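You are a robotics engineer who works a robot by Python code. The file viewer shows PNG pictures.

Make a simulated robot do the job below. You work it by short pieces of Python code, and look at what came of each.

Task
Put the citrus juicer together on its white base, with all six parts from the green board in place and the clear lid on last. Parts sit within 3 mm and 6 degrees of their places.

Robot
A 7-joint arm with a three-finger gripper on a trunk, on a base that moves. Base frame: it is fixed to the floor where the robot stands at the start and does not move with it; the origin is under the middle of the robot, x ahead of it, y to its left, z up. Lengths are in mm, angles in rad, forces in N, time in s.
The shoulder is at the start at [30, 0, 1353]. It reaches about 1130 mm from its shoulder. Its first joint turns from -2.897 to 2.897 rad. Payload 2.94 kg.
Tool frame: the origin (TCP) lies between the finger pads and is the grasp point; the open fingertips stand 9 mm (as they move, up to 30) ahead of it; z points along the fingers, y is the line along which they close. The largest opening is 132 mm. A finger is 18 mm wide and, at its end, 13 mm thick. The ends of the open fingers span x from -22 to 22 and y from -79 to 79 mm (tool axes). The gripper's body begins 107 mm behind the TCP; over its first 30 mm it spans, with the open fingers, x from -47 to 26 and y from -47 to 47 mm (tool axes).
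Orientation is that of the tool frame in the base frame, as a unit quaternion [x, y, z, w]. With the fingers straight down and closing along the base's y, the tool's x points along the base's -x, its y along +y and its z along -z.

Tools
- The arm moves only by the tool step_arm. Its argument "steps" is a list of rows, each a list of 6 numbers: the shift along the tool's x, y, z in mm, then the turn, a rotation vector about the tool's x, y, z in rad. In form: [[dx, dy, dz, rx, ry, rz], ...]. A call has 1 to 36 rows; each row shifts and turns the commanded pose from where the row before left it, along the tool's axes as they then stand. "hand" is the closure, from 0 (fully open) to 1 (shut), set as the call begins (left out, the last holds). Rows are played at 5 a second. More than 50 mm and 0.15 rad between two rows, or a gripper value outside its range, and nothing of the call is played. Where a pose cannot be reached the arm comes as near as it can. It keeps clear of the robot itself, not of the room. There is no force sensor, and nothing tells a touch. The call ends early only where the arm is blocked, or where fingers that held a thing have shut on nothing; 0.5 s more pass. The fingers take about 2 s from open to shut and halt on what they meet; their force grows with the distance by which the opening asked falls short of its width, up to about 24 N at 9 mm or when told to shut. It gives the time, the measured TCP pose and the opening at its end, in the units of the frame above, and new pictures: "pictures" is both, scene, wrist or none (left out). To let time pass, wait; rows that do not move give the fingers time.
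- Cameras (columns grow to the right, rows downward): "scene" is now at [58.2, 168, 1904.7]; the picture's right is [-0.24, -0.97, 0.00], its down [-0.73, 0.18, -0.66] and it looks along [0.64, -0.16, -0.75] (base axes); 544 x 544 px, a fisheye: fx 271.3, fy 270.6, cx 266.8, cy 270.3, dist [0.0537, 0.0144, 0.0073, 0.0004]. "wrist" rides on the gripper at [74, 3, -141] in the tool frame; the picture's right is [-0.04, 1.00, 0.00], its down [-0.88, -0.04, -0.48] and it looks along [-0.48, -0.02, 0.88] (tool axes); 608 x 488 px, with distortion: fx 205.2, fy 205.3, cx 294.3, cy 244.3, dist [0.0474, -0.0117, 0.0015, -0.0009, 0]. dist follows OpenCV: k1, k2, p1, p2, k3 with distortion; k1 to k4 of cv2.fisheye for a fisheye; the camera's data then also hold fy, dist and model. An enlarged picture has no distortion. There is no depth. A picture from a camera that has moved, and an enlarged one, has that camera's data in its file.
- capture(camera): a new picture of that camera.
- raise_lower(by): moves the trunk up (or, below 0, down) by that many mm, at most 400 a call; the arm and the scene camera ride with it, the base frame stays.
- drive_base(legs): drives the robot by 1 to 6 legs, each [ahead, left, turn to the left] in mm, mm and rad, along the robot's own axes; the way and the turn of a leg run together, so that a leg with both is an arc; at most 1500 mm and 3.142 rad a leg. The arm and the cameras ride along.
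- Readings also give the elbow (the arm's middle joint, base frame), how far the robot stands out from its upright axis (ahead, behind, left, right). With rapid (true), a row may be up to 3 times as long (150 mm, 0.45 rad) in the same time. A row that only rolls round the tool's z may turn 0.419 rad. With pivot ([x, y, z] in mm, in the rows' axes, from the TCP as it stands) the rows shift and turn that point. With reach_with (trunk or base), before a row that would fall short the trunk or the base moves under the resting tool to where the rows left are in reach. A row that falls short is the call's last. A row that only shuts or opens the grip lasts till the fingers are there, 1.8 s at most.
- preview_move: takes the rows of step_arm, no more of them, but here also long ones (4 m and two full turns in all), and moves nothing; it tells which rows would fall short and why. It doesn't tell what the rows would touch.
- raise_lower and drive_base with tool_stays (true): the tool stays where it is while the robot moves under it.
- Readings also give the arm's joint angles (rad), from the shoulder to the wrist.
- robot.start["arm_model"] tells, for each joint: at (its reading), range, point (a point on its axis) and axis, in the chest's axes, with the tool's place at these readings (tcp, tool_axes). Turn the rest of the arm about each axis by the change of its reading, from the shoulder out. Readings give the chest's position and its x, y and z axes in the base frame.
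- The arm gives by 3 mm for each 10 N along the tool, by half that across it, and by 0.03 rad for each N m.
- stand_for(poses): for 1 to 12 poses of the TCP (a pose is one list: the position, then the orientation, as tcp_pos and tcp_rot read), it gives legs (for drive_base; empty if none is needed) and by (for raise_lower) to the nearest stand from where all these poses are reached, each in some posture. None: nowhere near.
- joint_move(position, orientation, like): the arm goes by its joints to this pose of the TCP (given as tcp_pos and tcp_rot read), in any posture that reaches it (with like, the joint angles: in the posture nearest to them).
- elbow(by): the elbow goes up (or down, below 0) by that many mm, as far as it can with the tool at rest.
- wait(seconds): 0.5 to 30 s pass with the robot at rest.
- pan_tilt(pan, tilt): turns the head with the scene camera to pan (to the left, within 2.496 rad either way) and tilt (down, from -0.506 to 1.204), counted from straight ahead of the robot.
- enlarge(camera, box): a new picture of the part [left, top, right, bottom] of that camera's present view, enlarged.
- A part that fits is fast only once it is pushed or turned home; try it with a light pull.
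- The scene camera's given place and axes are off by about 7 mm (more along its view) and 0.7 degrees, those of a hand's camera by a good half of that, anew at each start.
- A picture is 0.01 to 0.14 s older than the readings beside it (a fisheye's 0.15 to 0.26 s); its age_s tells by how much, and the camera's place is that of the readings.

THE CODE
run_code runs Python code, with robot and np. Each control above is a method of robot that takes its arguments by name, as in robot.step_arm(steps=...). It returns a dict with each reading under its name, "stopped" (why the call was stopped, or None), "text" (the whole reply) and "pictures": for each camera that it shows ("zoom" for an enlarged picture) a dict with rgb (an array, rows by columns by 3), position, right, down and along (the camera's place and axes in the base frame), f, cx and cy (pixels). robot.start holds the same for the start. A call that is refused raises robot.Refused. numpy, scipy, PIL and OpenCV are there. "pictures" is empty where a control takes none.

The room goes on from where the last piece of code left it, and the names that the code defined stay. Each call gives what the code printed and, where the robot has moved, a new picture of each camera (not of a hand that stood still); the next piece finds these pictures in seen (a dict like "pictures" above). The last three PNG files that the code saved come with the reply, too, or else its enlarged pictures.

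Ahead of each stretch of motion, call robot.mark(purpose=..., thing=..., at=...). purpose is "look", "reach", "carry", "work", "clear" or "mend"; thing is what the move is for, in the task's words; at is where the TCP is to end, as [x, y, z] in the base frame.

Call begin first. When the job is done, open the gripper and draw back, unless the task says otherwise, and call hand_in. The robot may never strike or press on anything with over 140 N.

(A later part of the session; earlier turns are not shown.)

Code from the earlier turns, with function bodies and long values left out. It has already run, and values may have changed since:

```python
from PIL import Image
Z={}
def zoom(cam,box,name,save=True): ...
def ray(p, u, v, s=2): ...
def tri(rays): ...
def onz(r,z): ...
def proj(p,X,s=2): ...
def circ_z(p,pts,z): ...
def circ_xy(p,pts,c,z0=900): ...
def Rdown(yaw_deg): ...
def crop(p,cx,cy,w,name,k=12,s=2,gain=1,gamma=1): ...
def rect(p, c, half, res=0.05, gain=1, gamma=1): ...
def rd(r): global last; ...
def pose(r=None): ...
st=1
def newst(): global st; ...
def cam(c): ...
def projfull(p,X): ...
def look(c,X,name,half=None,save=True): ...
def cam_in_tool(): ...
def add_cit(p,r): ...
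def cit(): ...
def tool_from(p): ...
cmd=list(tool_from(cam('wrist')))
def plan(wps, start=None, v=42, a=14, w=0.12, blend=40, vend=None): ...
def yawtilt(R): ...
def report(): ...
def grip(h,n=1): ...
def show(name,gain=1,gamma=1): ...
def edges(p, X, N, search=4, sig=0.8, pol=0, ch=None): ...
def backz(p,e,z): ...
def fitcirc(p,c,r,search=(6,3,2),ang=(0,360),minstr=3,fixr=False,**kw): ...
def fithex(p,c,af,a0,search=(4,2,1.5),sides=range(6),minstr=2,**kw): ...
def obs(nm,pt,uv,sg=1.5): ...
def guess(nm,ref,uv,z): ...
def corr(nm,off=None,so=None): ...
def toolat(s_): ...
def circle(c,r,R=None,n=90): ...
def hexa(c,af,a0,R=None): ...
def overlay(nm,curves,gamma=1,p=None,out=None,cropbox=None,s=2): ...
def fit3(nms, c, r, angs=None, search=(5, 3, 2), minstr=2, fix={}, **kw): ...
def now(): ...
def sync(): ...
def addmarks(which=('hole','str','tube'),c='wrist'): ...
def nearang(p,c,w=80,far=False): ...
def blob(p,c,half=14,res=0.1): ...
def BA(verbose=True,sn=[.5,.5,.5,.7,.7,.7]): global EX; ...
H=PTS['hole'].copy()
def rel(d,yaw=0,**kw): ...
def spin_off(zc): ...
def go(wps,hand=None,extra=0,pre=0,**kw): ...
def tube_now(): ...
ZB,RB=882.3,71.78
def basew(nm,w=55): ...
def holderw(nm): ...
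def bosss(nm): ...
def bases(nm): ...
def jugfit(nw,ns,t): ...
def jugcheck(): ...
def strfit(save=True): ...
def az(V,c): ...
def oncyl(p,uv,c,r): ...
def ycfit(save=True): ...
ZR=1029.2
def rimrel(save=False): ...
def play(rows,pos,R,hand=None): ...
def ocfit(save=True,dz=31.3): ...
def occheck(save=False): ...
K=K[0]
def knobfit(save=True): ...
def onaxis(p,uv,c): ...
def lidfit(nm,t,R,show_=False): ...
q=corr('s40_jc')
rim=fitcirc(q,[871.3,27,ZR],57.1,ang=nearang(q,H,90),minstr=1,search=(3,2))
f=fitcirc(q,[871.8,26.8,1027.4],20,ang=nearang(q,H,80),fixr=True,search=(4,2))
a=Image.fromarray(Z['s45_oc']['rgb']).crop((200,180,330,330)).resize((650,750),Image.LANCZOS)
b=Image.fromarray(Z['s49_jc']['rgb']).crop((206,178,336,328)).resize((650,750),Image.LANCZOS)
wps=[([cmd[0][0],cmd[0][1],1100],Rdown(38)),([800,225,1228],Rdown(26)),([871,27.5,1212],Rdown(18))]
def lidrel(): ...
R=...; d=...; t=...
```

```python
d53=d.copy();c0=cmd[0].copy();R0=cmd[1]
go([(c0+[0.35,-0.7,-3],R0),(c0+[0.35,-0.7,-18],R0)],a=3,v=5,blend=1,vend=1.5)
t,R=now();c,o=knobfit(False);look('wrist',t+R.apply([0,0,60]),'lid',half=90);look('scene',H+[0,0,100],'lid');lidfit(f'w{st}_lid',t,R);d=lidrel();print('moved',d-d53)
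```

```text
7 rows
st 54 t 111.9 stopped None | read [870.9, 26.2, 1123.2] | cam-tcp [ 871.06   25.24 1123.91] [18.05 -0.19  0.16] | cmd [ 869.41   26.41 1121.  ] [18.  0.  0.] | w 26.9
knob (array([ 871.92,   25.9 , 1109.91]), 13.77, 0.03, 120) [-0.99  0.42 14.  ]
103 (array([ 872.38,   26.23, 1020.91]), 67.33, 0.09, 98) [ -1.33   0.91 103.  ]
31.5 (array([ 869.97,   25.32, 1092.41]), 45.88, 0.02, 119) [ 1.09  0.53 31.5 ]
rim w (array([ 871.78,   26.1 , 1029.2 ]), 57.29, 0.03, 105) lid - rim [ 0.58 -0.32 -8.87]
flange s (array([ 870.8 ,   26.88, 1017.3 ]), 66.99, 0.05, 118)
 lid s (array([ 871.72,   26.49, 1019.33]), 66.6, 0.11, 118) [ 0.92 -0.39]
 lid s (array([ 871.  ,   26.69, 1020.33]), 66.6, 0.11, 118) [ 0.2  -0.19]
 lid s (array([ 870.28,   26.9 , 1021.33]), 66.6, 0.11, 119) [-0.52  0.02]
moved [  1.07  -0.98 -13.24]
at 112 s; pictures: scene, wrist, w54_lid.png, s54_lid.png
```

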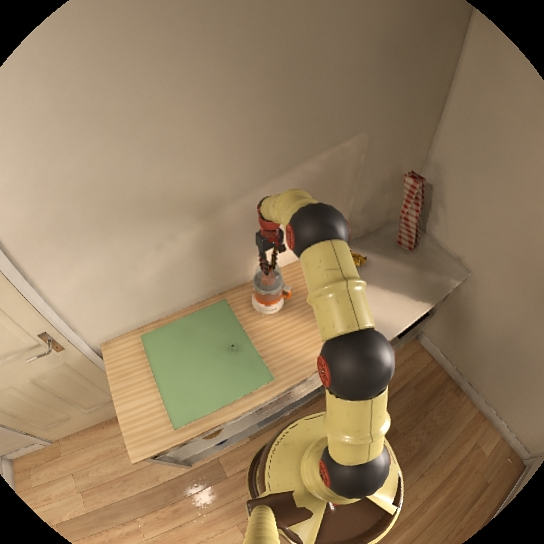

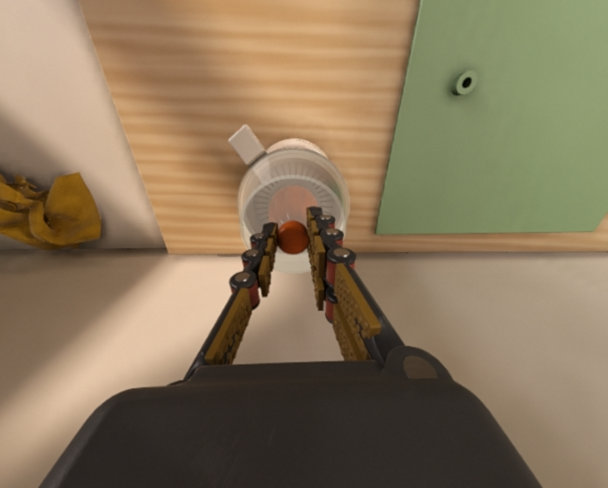

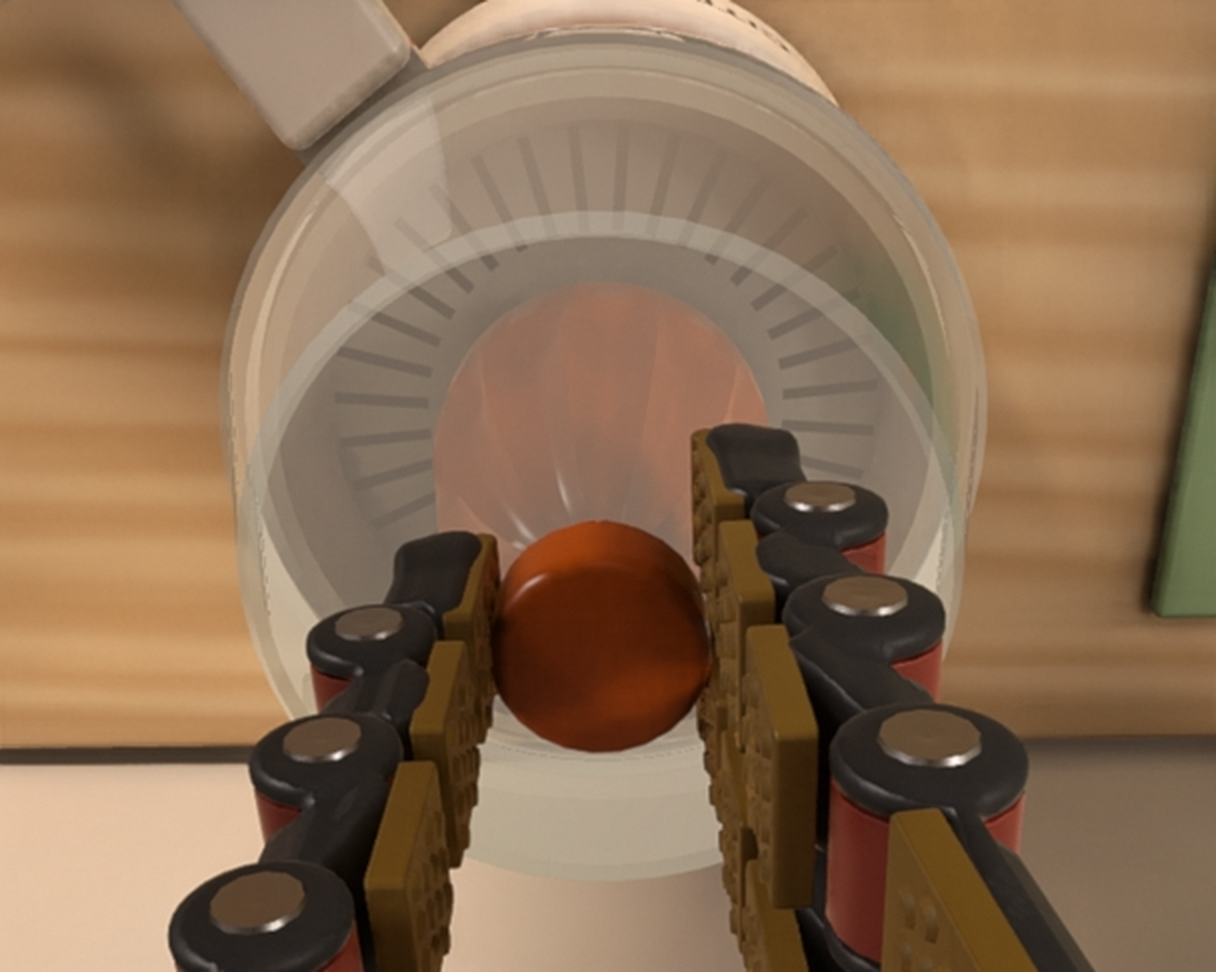

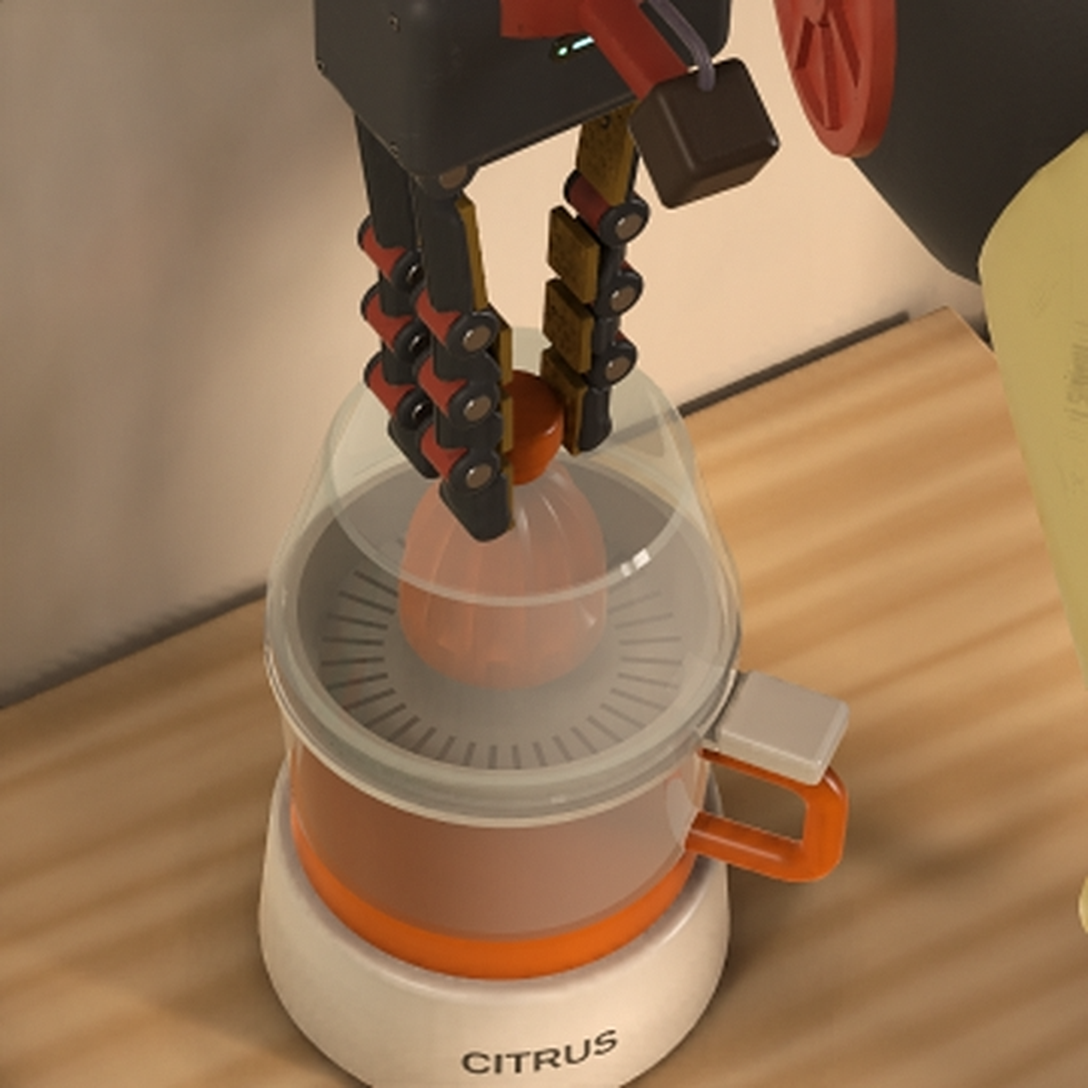

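```python
robot.mark(purpose='clear',thing='clear lid',at=[740,15,1215])
rel([0,0,4.5],hand=0.0,extra=3)
assert last['gripper_width']>40
c0=cmd[0].copy()
go([(c0+[0,0,65],cmd[1]),([740,15,1215],cmd[1])],blend=28,a=11,v=34,vend=8)
look('wrist',[871,27,1010],'fin',half=55);look('scene',H+[0,0,75],'fin',half=40)
p=corr(f'w{st}_fin');q=corr(f's{st}_fin')
print('base',bases(f's{st}_fin'))
print('jug',fitcirc(q,[871.5,27,934.8],60.8,ang=nearang(q,H,60),fixr=True,search=(3,2)))
print('flange',fitcirc(q,[871.3,27,1017.3],67,ang=(nearang(q,H,60)[0]-20,nearang(q,H,45)[1]),minstr=1,search=(3,2),fixr=True))
print('lid edge',fitcirc(q,[871.3,27,1020.3],66.6,ang=nearang(q,H,55),minstr=1,search=(2.5,2),fixr=True))
print('knob',fit3([f'w{st}_fin',f's{st}_fin'],[871.5,26.7,1109.5],13.8,['far','far'],search=(8,3,2)))
```

```text
5 rows
st 55 t 113.4 stopped None | read [870.5, 26.1, 1123.1] | cam-tcp [ 871.14   25.22 1123.18] [18.12  0.22 -0.32] | cmd [ 869.41   26.41 1125.5 ] [18.  0.  0.] | w 112.8
10 rows
st 56 t 116.3 stopped None | read [742.1, 12.8, 1214.2] | cam-tcp [ 741.64   13.4  1212.9 ] [18.12  0.06 -0.31] | cmd [ 740.   15. 1215.] [18.  0.  0.] | w 131.8
base (array([872.22,  26.91, 882.3 ]), 71.78, 0.1, 120)
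jug (array([872.74,  26.78, 934.8 ]), 60.8, 0.04, 120)
flange (array([ 871.75,   26.1 , 1017.3 ]), 67.0, 0.05, 114)
lid edge (array([ 870.82,   28.19, 1020.3 ]), 66.6, 0.55, 113)
knob (array([ 871.81,   25.26, 1112.32,   13.45]), 0.089, [58, 58])
at 116 s; pictures: scene, wrist, w56_fin.png, s56_fin.png
```

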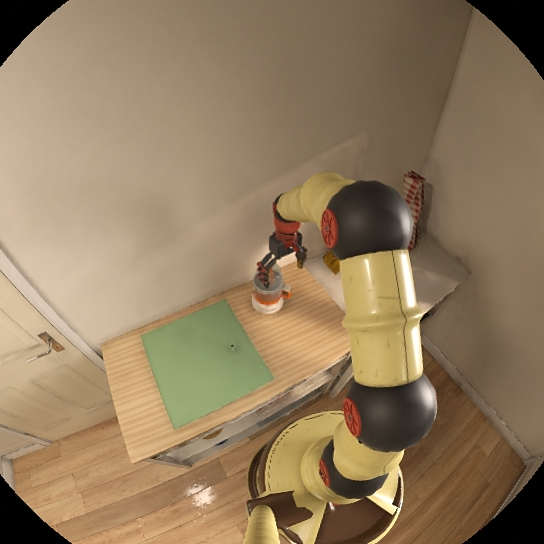

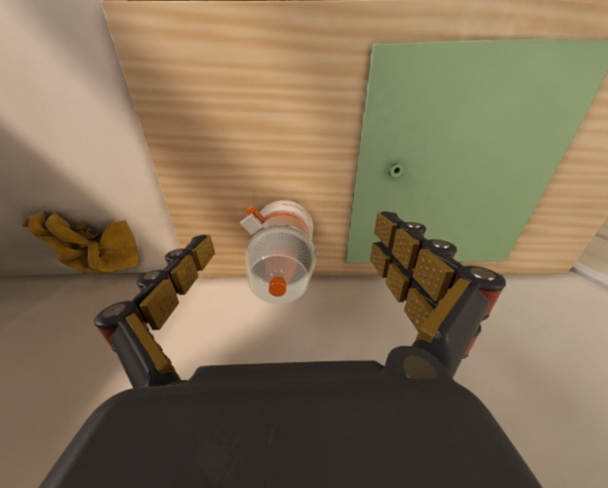

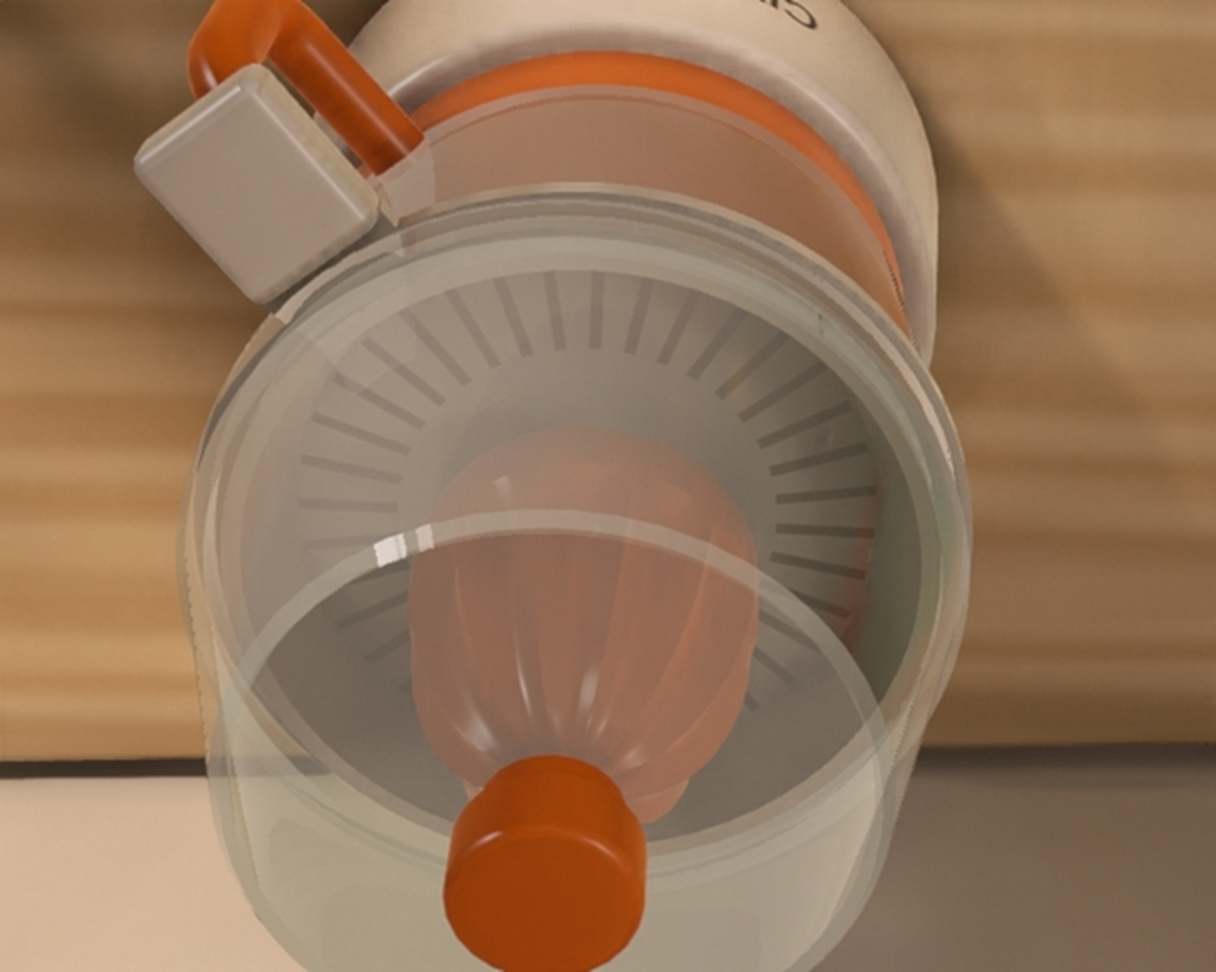

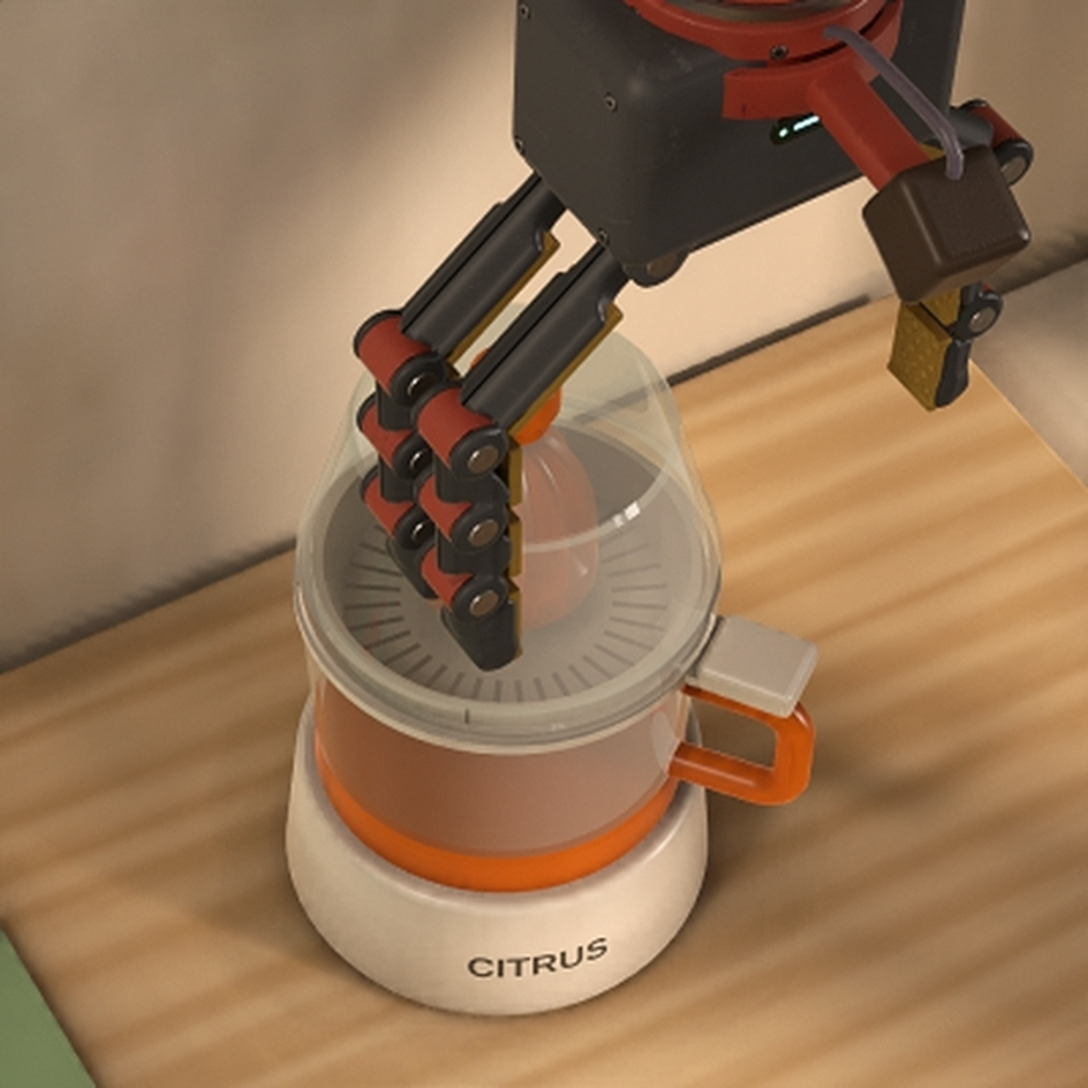

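```python
look('wrist',[850,25,910],'b',half=50,save=False);look('wrist',[871,27,1075],'top',half=55,save=False)
pb=corr('w56_b');pt=corr('w56_top');p=corr('w56_fin')
def bestfit(p,c,r,ang,**kw):
    out=[]
    for dx in(-1.5,0,1.5):
        for dy in(-1.5,0,1.5):
            try: out.append(fitcirc(p,[c[0]+dx,c[1]+dy,c[2]],r,ang=ang,fixr=True,search=(4,2,2),**kw))
            except Exception: pass
    return min(out,key=lambda f:f[2]+(120-f[3])*0.002)
B=bestfit(pb,[871.3,26.9,ZB],RB,nearang(pb,H,60));print('base',B)
cv=[]
for nm,pp,z,r,an in [('jug',pb,934.8,60.8,nearang(pb,H,45)),('strainer rim',p,ZR,57.1,(0,360)),('large cone',p,1027.4,29,nearang(p,H,65)),('lid top',pt,1091.5,46.7,nearang(pt,H,75)),('knob',pt,1109.3,13.8,nearang(pt,H,80,True))]:
    f=bestfit(pp,[871.3,26.5,z],r,an,minstr=1);print(nm,(f[0]-B[0])[:2],f[2:]);cv.append(circle(f[0],r))
overlay('w56_top',cv[1:])
q=corr('s56_fin');bs=bases('s56_fin')[0];a=nearang(q,H,90)
print('lid top, scene',bestfit(q,[871.5,26,1091.5],46.7,(a[0]+100,a[1]),minstr=1)[0]-bs)
print('base then, now (scene)',bases('s9_sp')[0],bs)
```

```text
base (array([871.66,  27.35, 882.3 ]), 71.78, 0.03, 120)
jug [ 0.58 -0.21] (0.03, 120)
strainer rim [ 0.11 -0.88] (0.16, 113)
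large cone [ 0.78 -0.13] (0.04, 120)
lid top [-0.48 -2.14] (0.06, 117)
knob [ 2.4  -1.71] (0.05, 120)
lid top, scene [ -0.87  -1.73 209.2 ]
base then, now (scene) [871.32  26.73 882.3 ] [872.22  26.91 882.3 ]
at 116 s; pictures: w56_top_o.png
```

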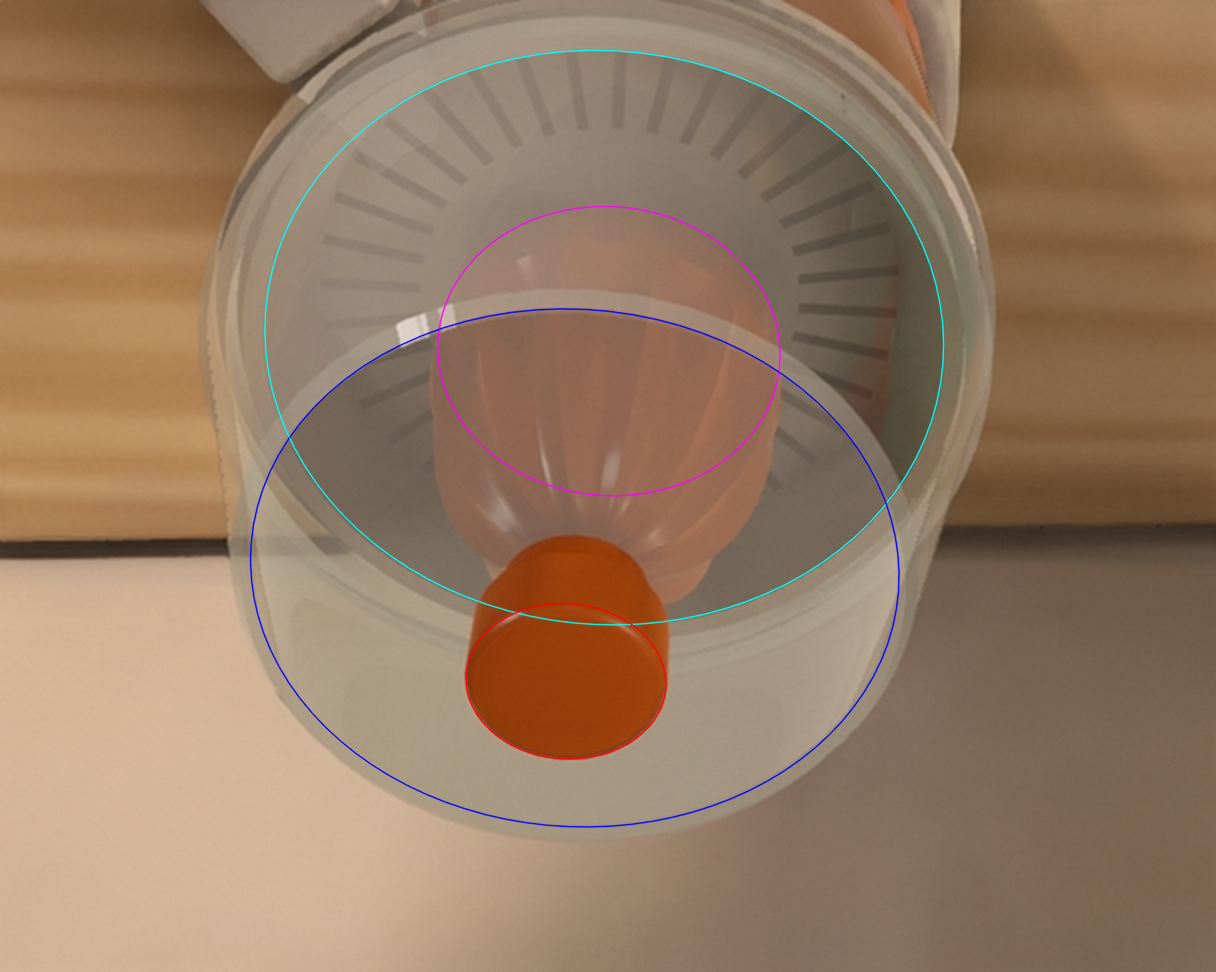

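```python
look('scene',H+[0,0,100],'fin2',save=False)
for nm in ['s54_lid','s56_fin','s56_fin2']:
    q=corr(nm);a=nearang(q,H,90)
    bs=bases(nm)[0];jg=fitcirc(q,[871.5,27,934.8],60.8,ang=nearang(q,H,60),fixr=True,search=(3,2))[0]
    lt=bestfit(q,[871.3,26,1091.5],46.7,(a[0]+100,a[1]),minstr=1)
    lo=bestfit(q,[871.3,26,1090],49.7,(a[0]+100,a[1]-10),minstr=1)
    fl=bestfit(q,[871.3,26.5,1017.3],67,(a[0]+10,a[1]-45),minstr=1)
    rm=bestfit(q,[871.3,26.5,ZR],57.1,(0,360),minstr=2)
    print(nm,'jug-base',(jg-bs)[:2],'| vs base: lid top',(lt[0]-bs)[:2],lt[2:],'lid top outer',(lo[0]-bs)[:2],lo[2:],'flange',(fl[0]-bs)[:2],fl[2:],'rim',(rm[0]-bs)[:2],rm[2:])
# lid features calibrated from views of the lid on the board and in the hand
for s_ in (53,54):
    nw,ns=f'w{s_}_lid',f's{s_}_lid';t_,R_=tool_from(Z[nw]);a=nearang(corr(ns),H,85)
    x=fit3([nw,ns],t_+[0.5,0.5,-32],46.3,[nearang(corr(nw),t_,85),a],search=(5,3,2),minstr=1);print(s_,'top circle',x,x[0][:3]-t_)
x=fit3(['w56_top','s56_fin2'],[871.3,25.5,1091],46.3,[nearang(pt,H,85),(a[0]+100,a[1])],search=(4,3,2),minstr=1);print('now',x)
print('lid on board',fit3(['w49_lid','w12_lid','w25_lid','w40_lid'],[689,503.5,957],46.3,['near']*4,search=(8,4,2),minstr=1))
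```

```text
s54_lid jug-base [0.33 0.02] | vs base: lid top [-2.11 -0.32] (0.15, 116) lid top outer [-1.38 -0.43] (0.06, 114) flange [-0.87  0.13] (0.05, 118) rim [-0.47 -0.02] (0.27, 112)
s56_fin jug-base [ 0.52 -0.12] | vs base: lid top [-0.87 -1.73] (0.13, 115) lid top outer [-0.09 -1.88] (0.07, 115) flange [-0.46 -0.8 ] (0.05, 114) rim [-0.09 -0.96] (0.17, 109)
s56_fin2 jug-base [ 0.38 -0.08] | vs base: lid top [-0.94 -1.7 ] (0.18, 114) lid top outer [-0.16 -1.8 ] (0.06, 113) flange [-0.58 -0.8 ] (0.06, 120) rim [-0.21 -0.91] (0.2, 110)
53 top circle (array([ 869.16,   27.39, 1105.09,   46.53]), 0.143, [88, 99]) [ -0.53   0.46 -31.16]
54 top circle (array([ 872.08,   25.99, 1088.71,   47.27]), 0.111, [94, 95]) [  1.01   0.75 -35.22]
now (array([ 870.71,   25.12, 1091.91,   46.5 ]), 0.097, [94, 97])
lid on board (array([688.44, 504.01, 957.14,  47.06]), 0.155, [87, 79, 58, 74])
at 116 s; pictures: 385_zoom.png
```

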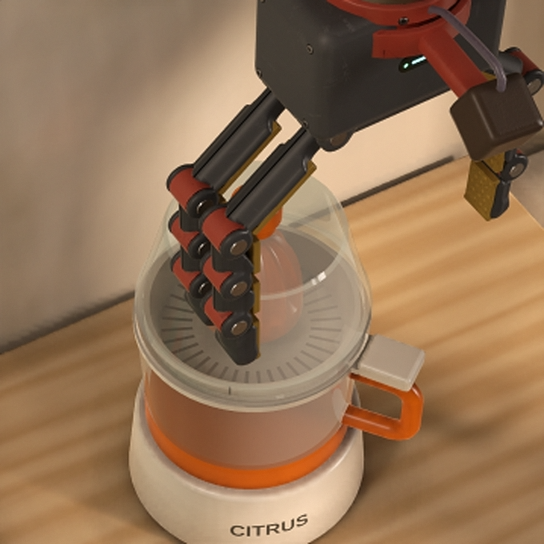

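```python
# neck circle on the board, from four views
nms=['w40_lid','w12_lid','w2_knob','w25_lid','w3_lid']
x=fit3(nms,[688.8,503.5,958],11,[nearang(corr(n),K,55) for n in nms],search=(5,3,2),minstr=5);print('neck on board',x)
hz=x[0][2]-886.3;print('neck height',hz)
zn=1020.3+hz
f=bestfit(pt,[872.5,25.5,zn],11,nearang(pt,H,50),minstr=4);print('wrist',(f[0]-B[0])[:2],np.hypot(*(f[0]-B[0])[:2]),f[2:])
for nm in ['s54_lid','s56_fin','s56_fin2']:
    q=corr(nm);a=nearang(q,H,0)[0];bs=bases(nm)[0]
    g=bestfit(q,[872.3,25.8,zn],11,(a+15,a+75),minstr=4);print(nm,(g[0]-bs)[:2],np.hypot(*(g[0]-bs)[:2]),g[2:])
overlay('s56_fin2',[circle(g[0],11)],s=8,cropbox=[420,380,620,540])
overlay('w56_fin',[circle([f[0][0],f[0][1],1020.3],66.6),circle(f[0],11)],s=3)
```

```text
neck on board (array([689.15, 504.38, 958.42,  12.27]), 0.169, [81, 77, 74, 95, 21])
neck height 72.12206372873152
wrist [ 0.9  -1.95] 2.151963287303296 (0.0, 120)
s54_lid [-0.59 -0.25] 0.6421715866117618 (0.04, 120)
s56_fin [ 0.66 -1.78] 1.8934667166462835 (0.02, 120)
s56_fin2 [ 0.61 -1.8 ] 1.8989562884322995 (0.01, 120)
at 116 s; pictures: s56_fin2_o.png, w56_fin_o.png
```

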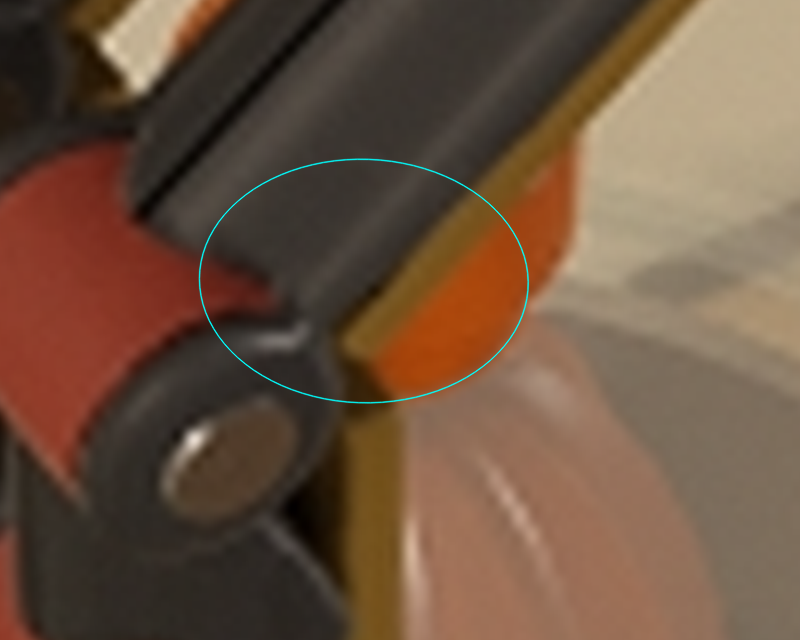

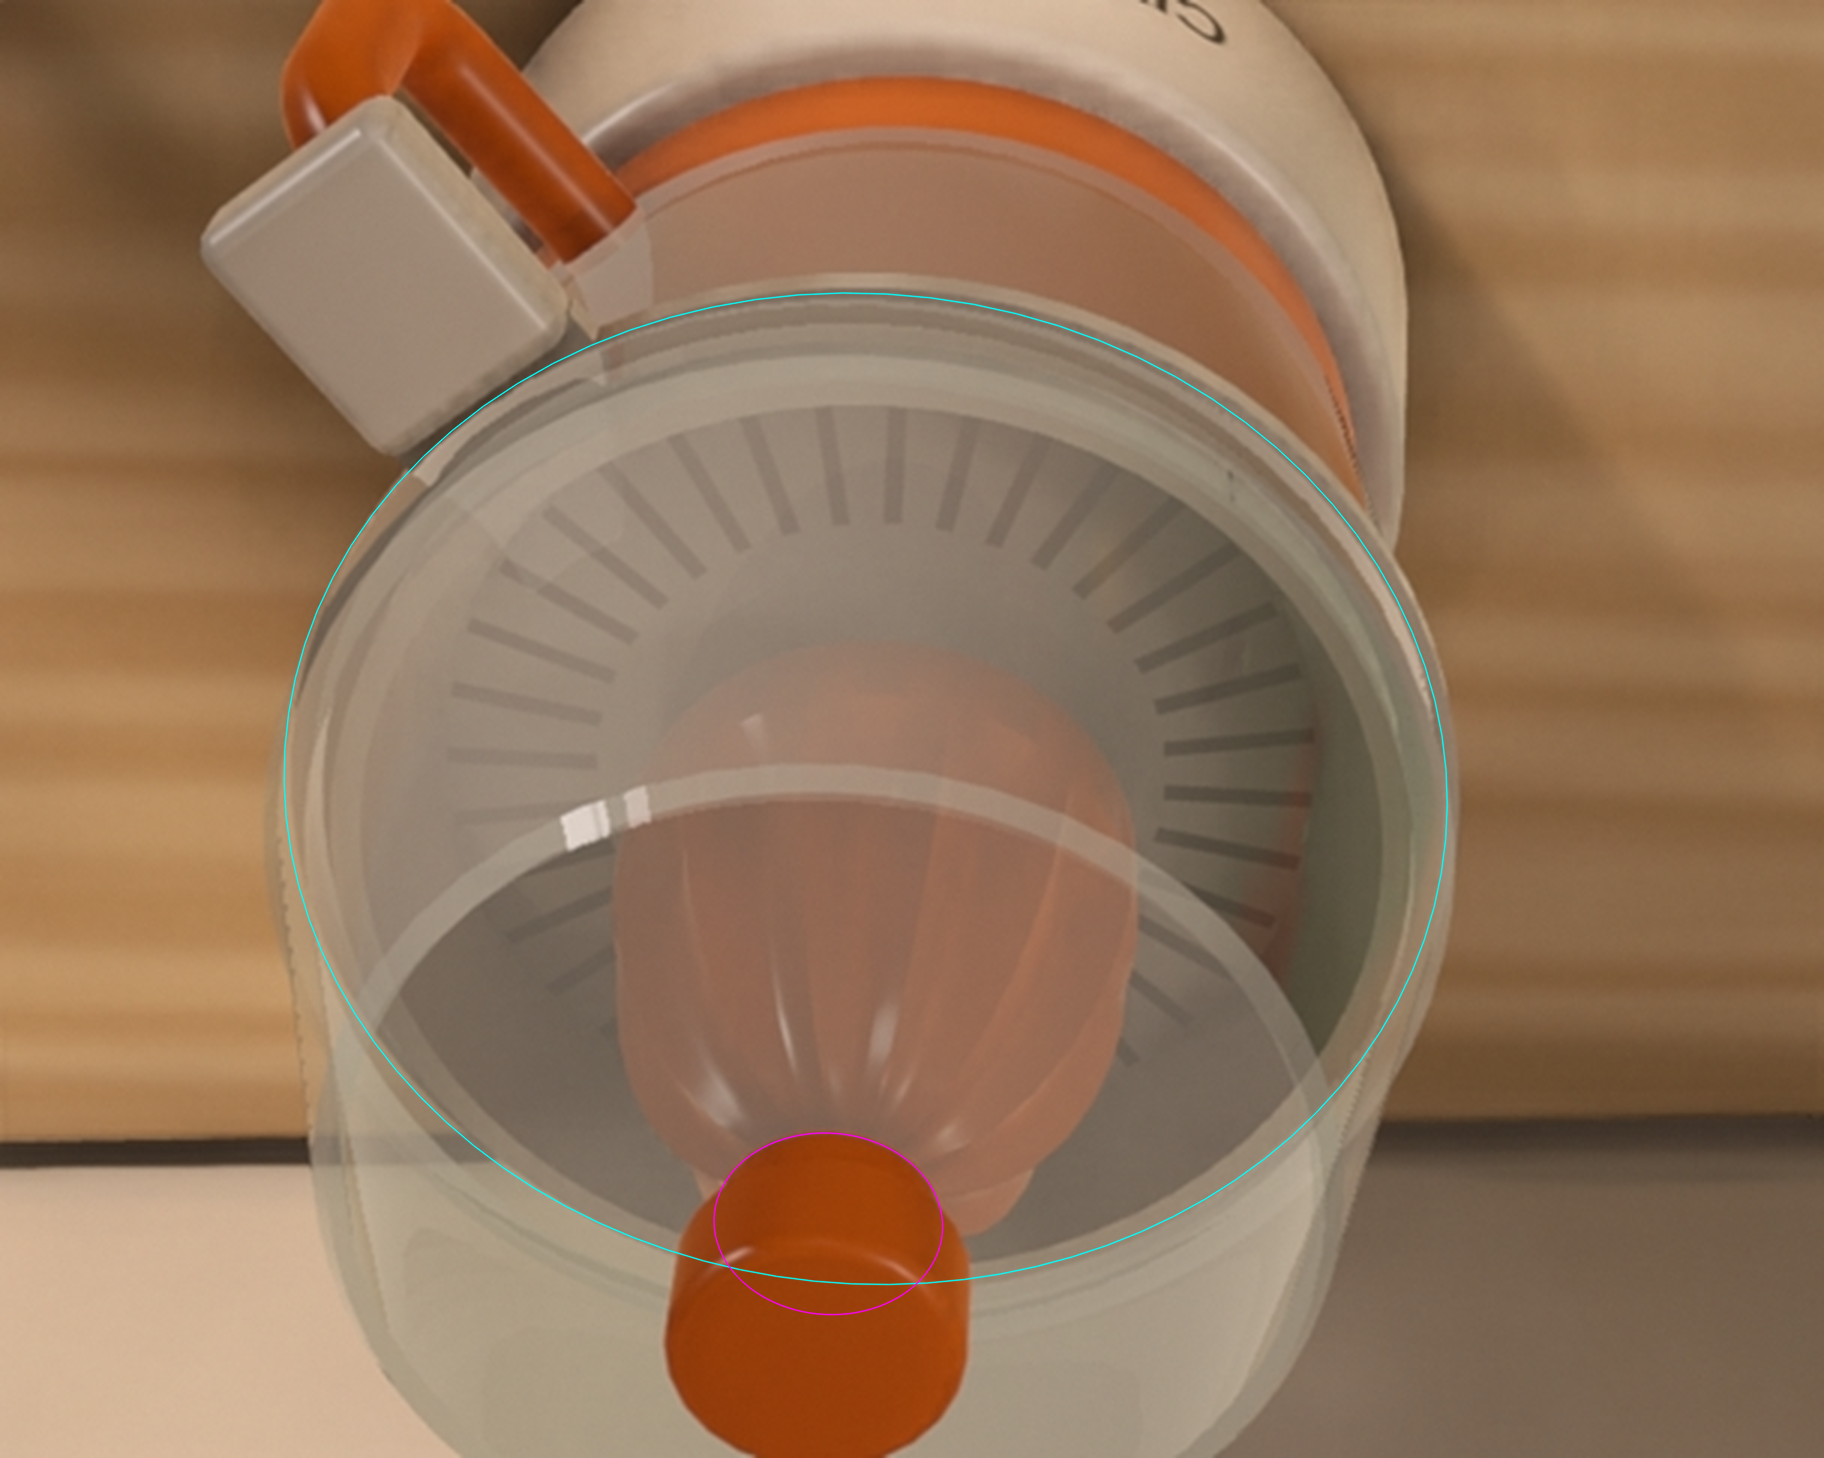

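Request:
hand_in()

```text
Handed in.
```

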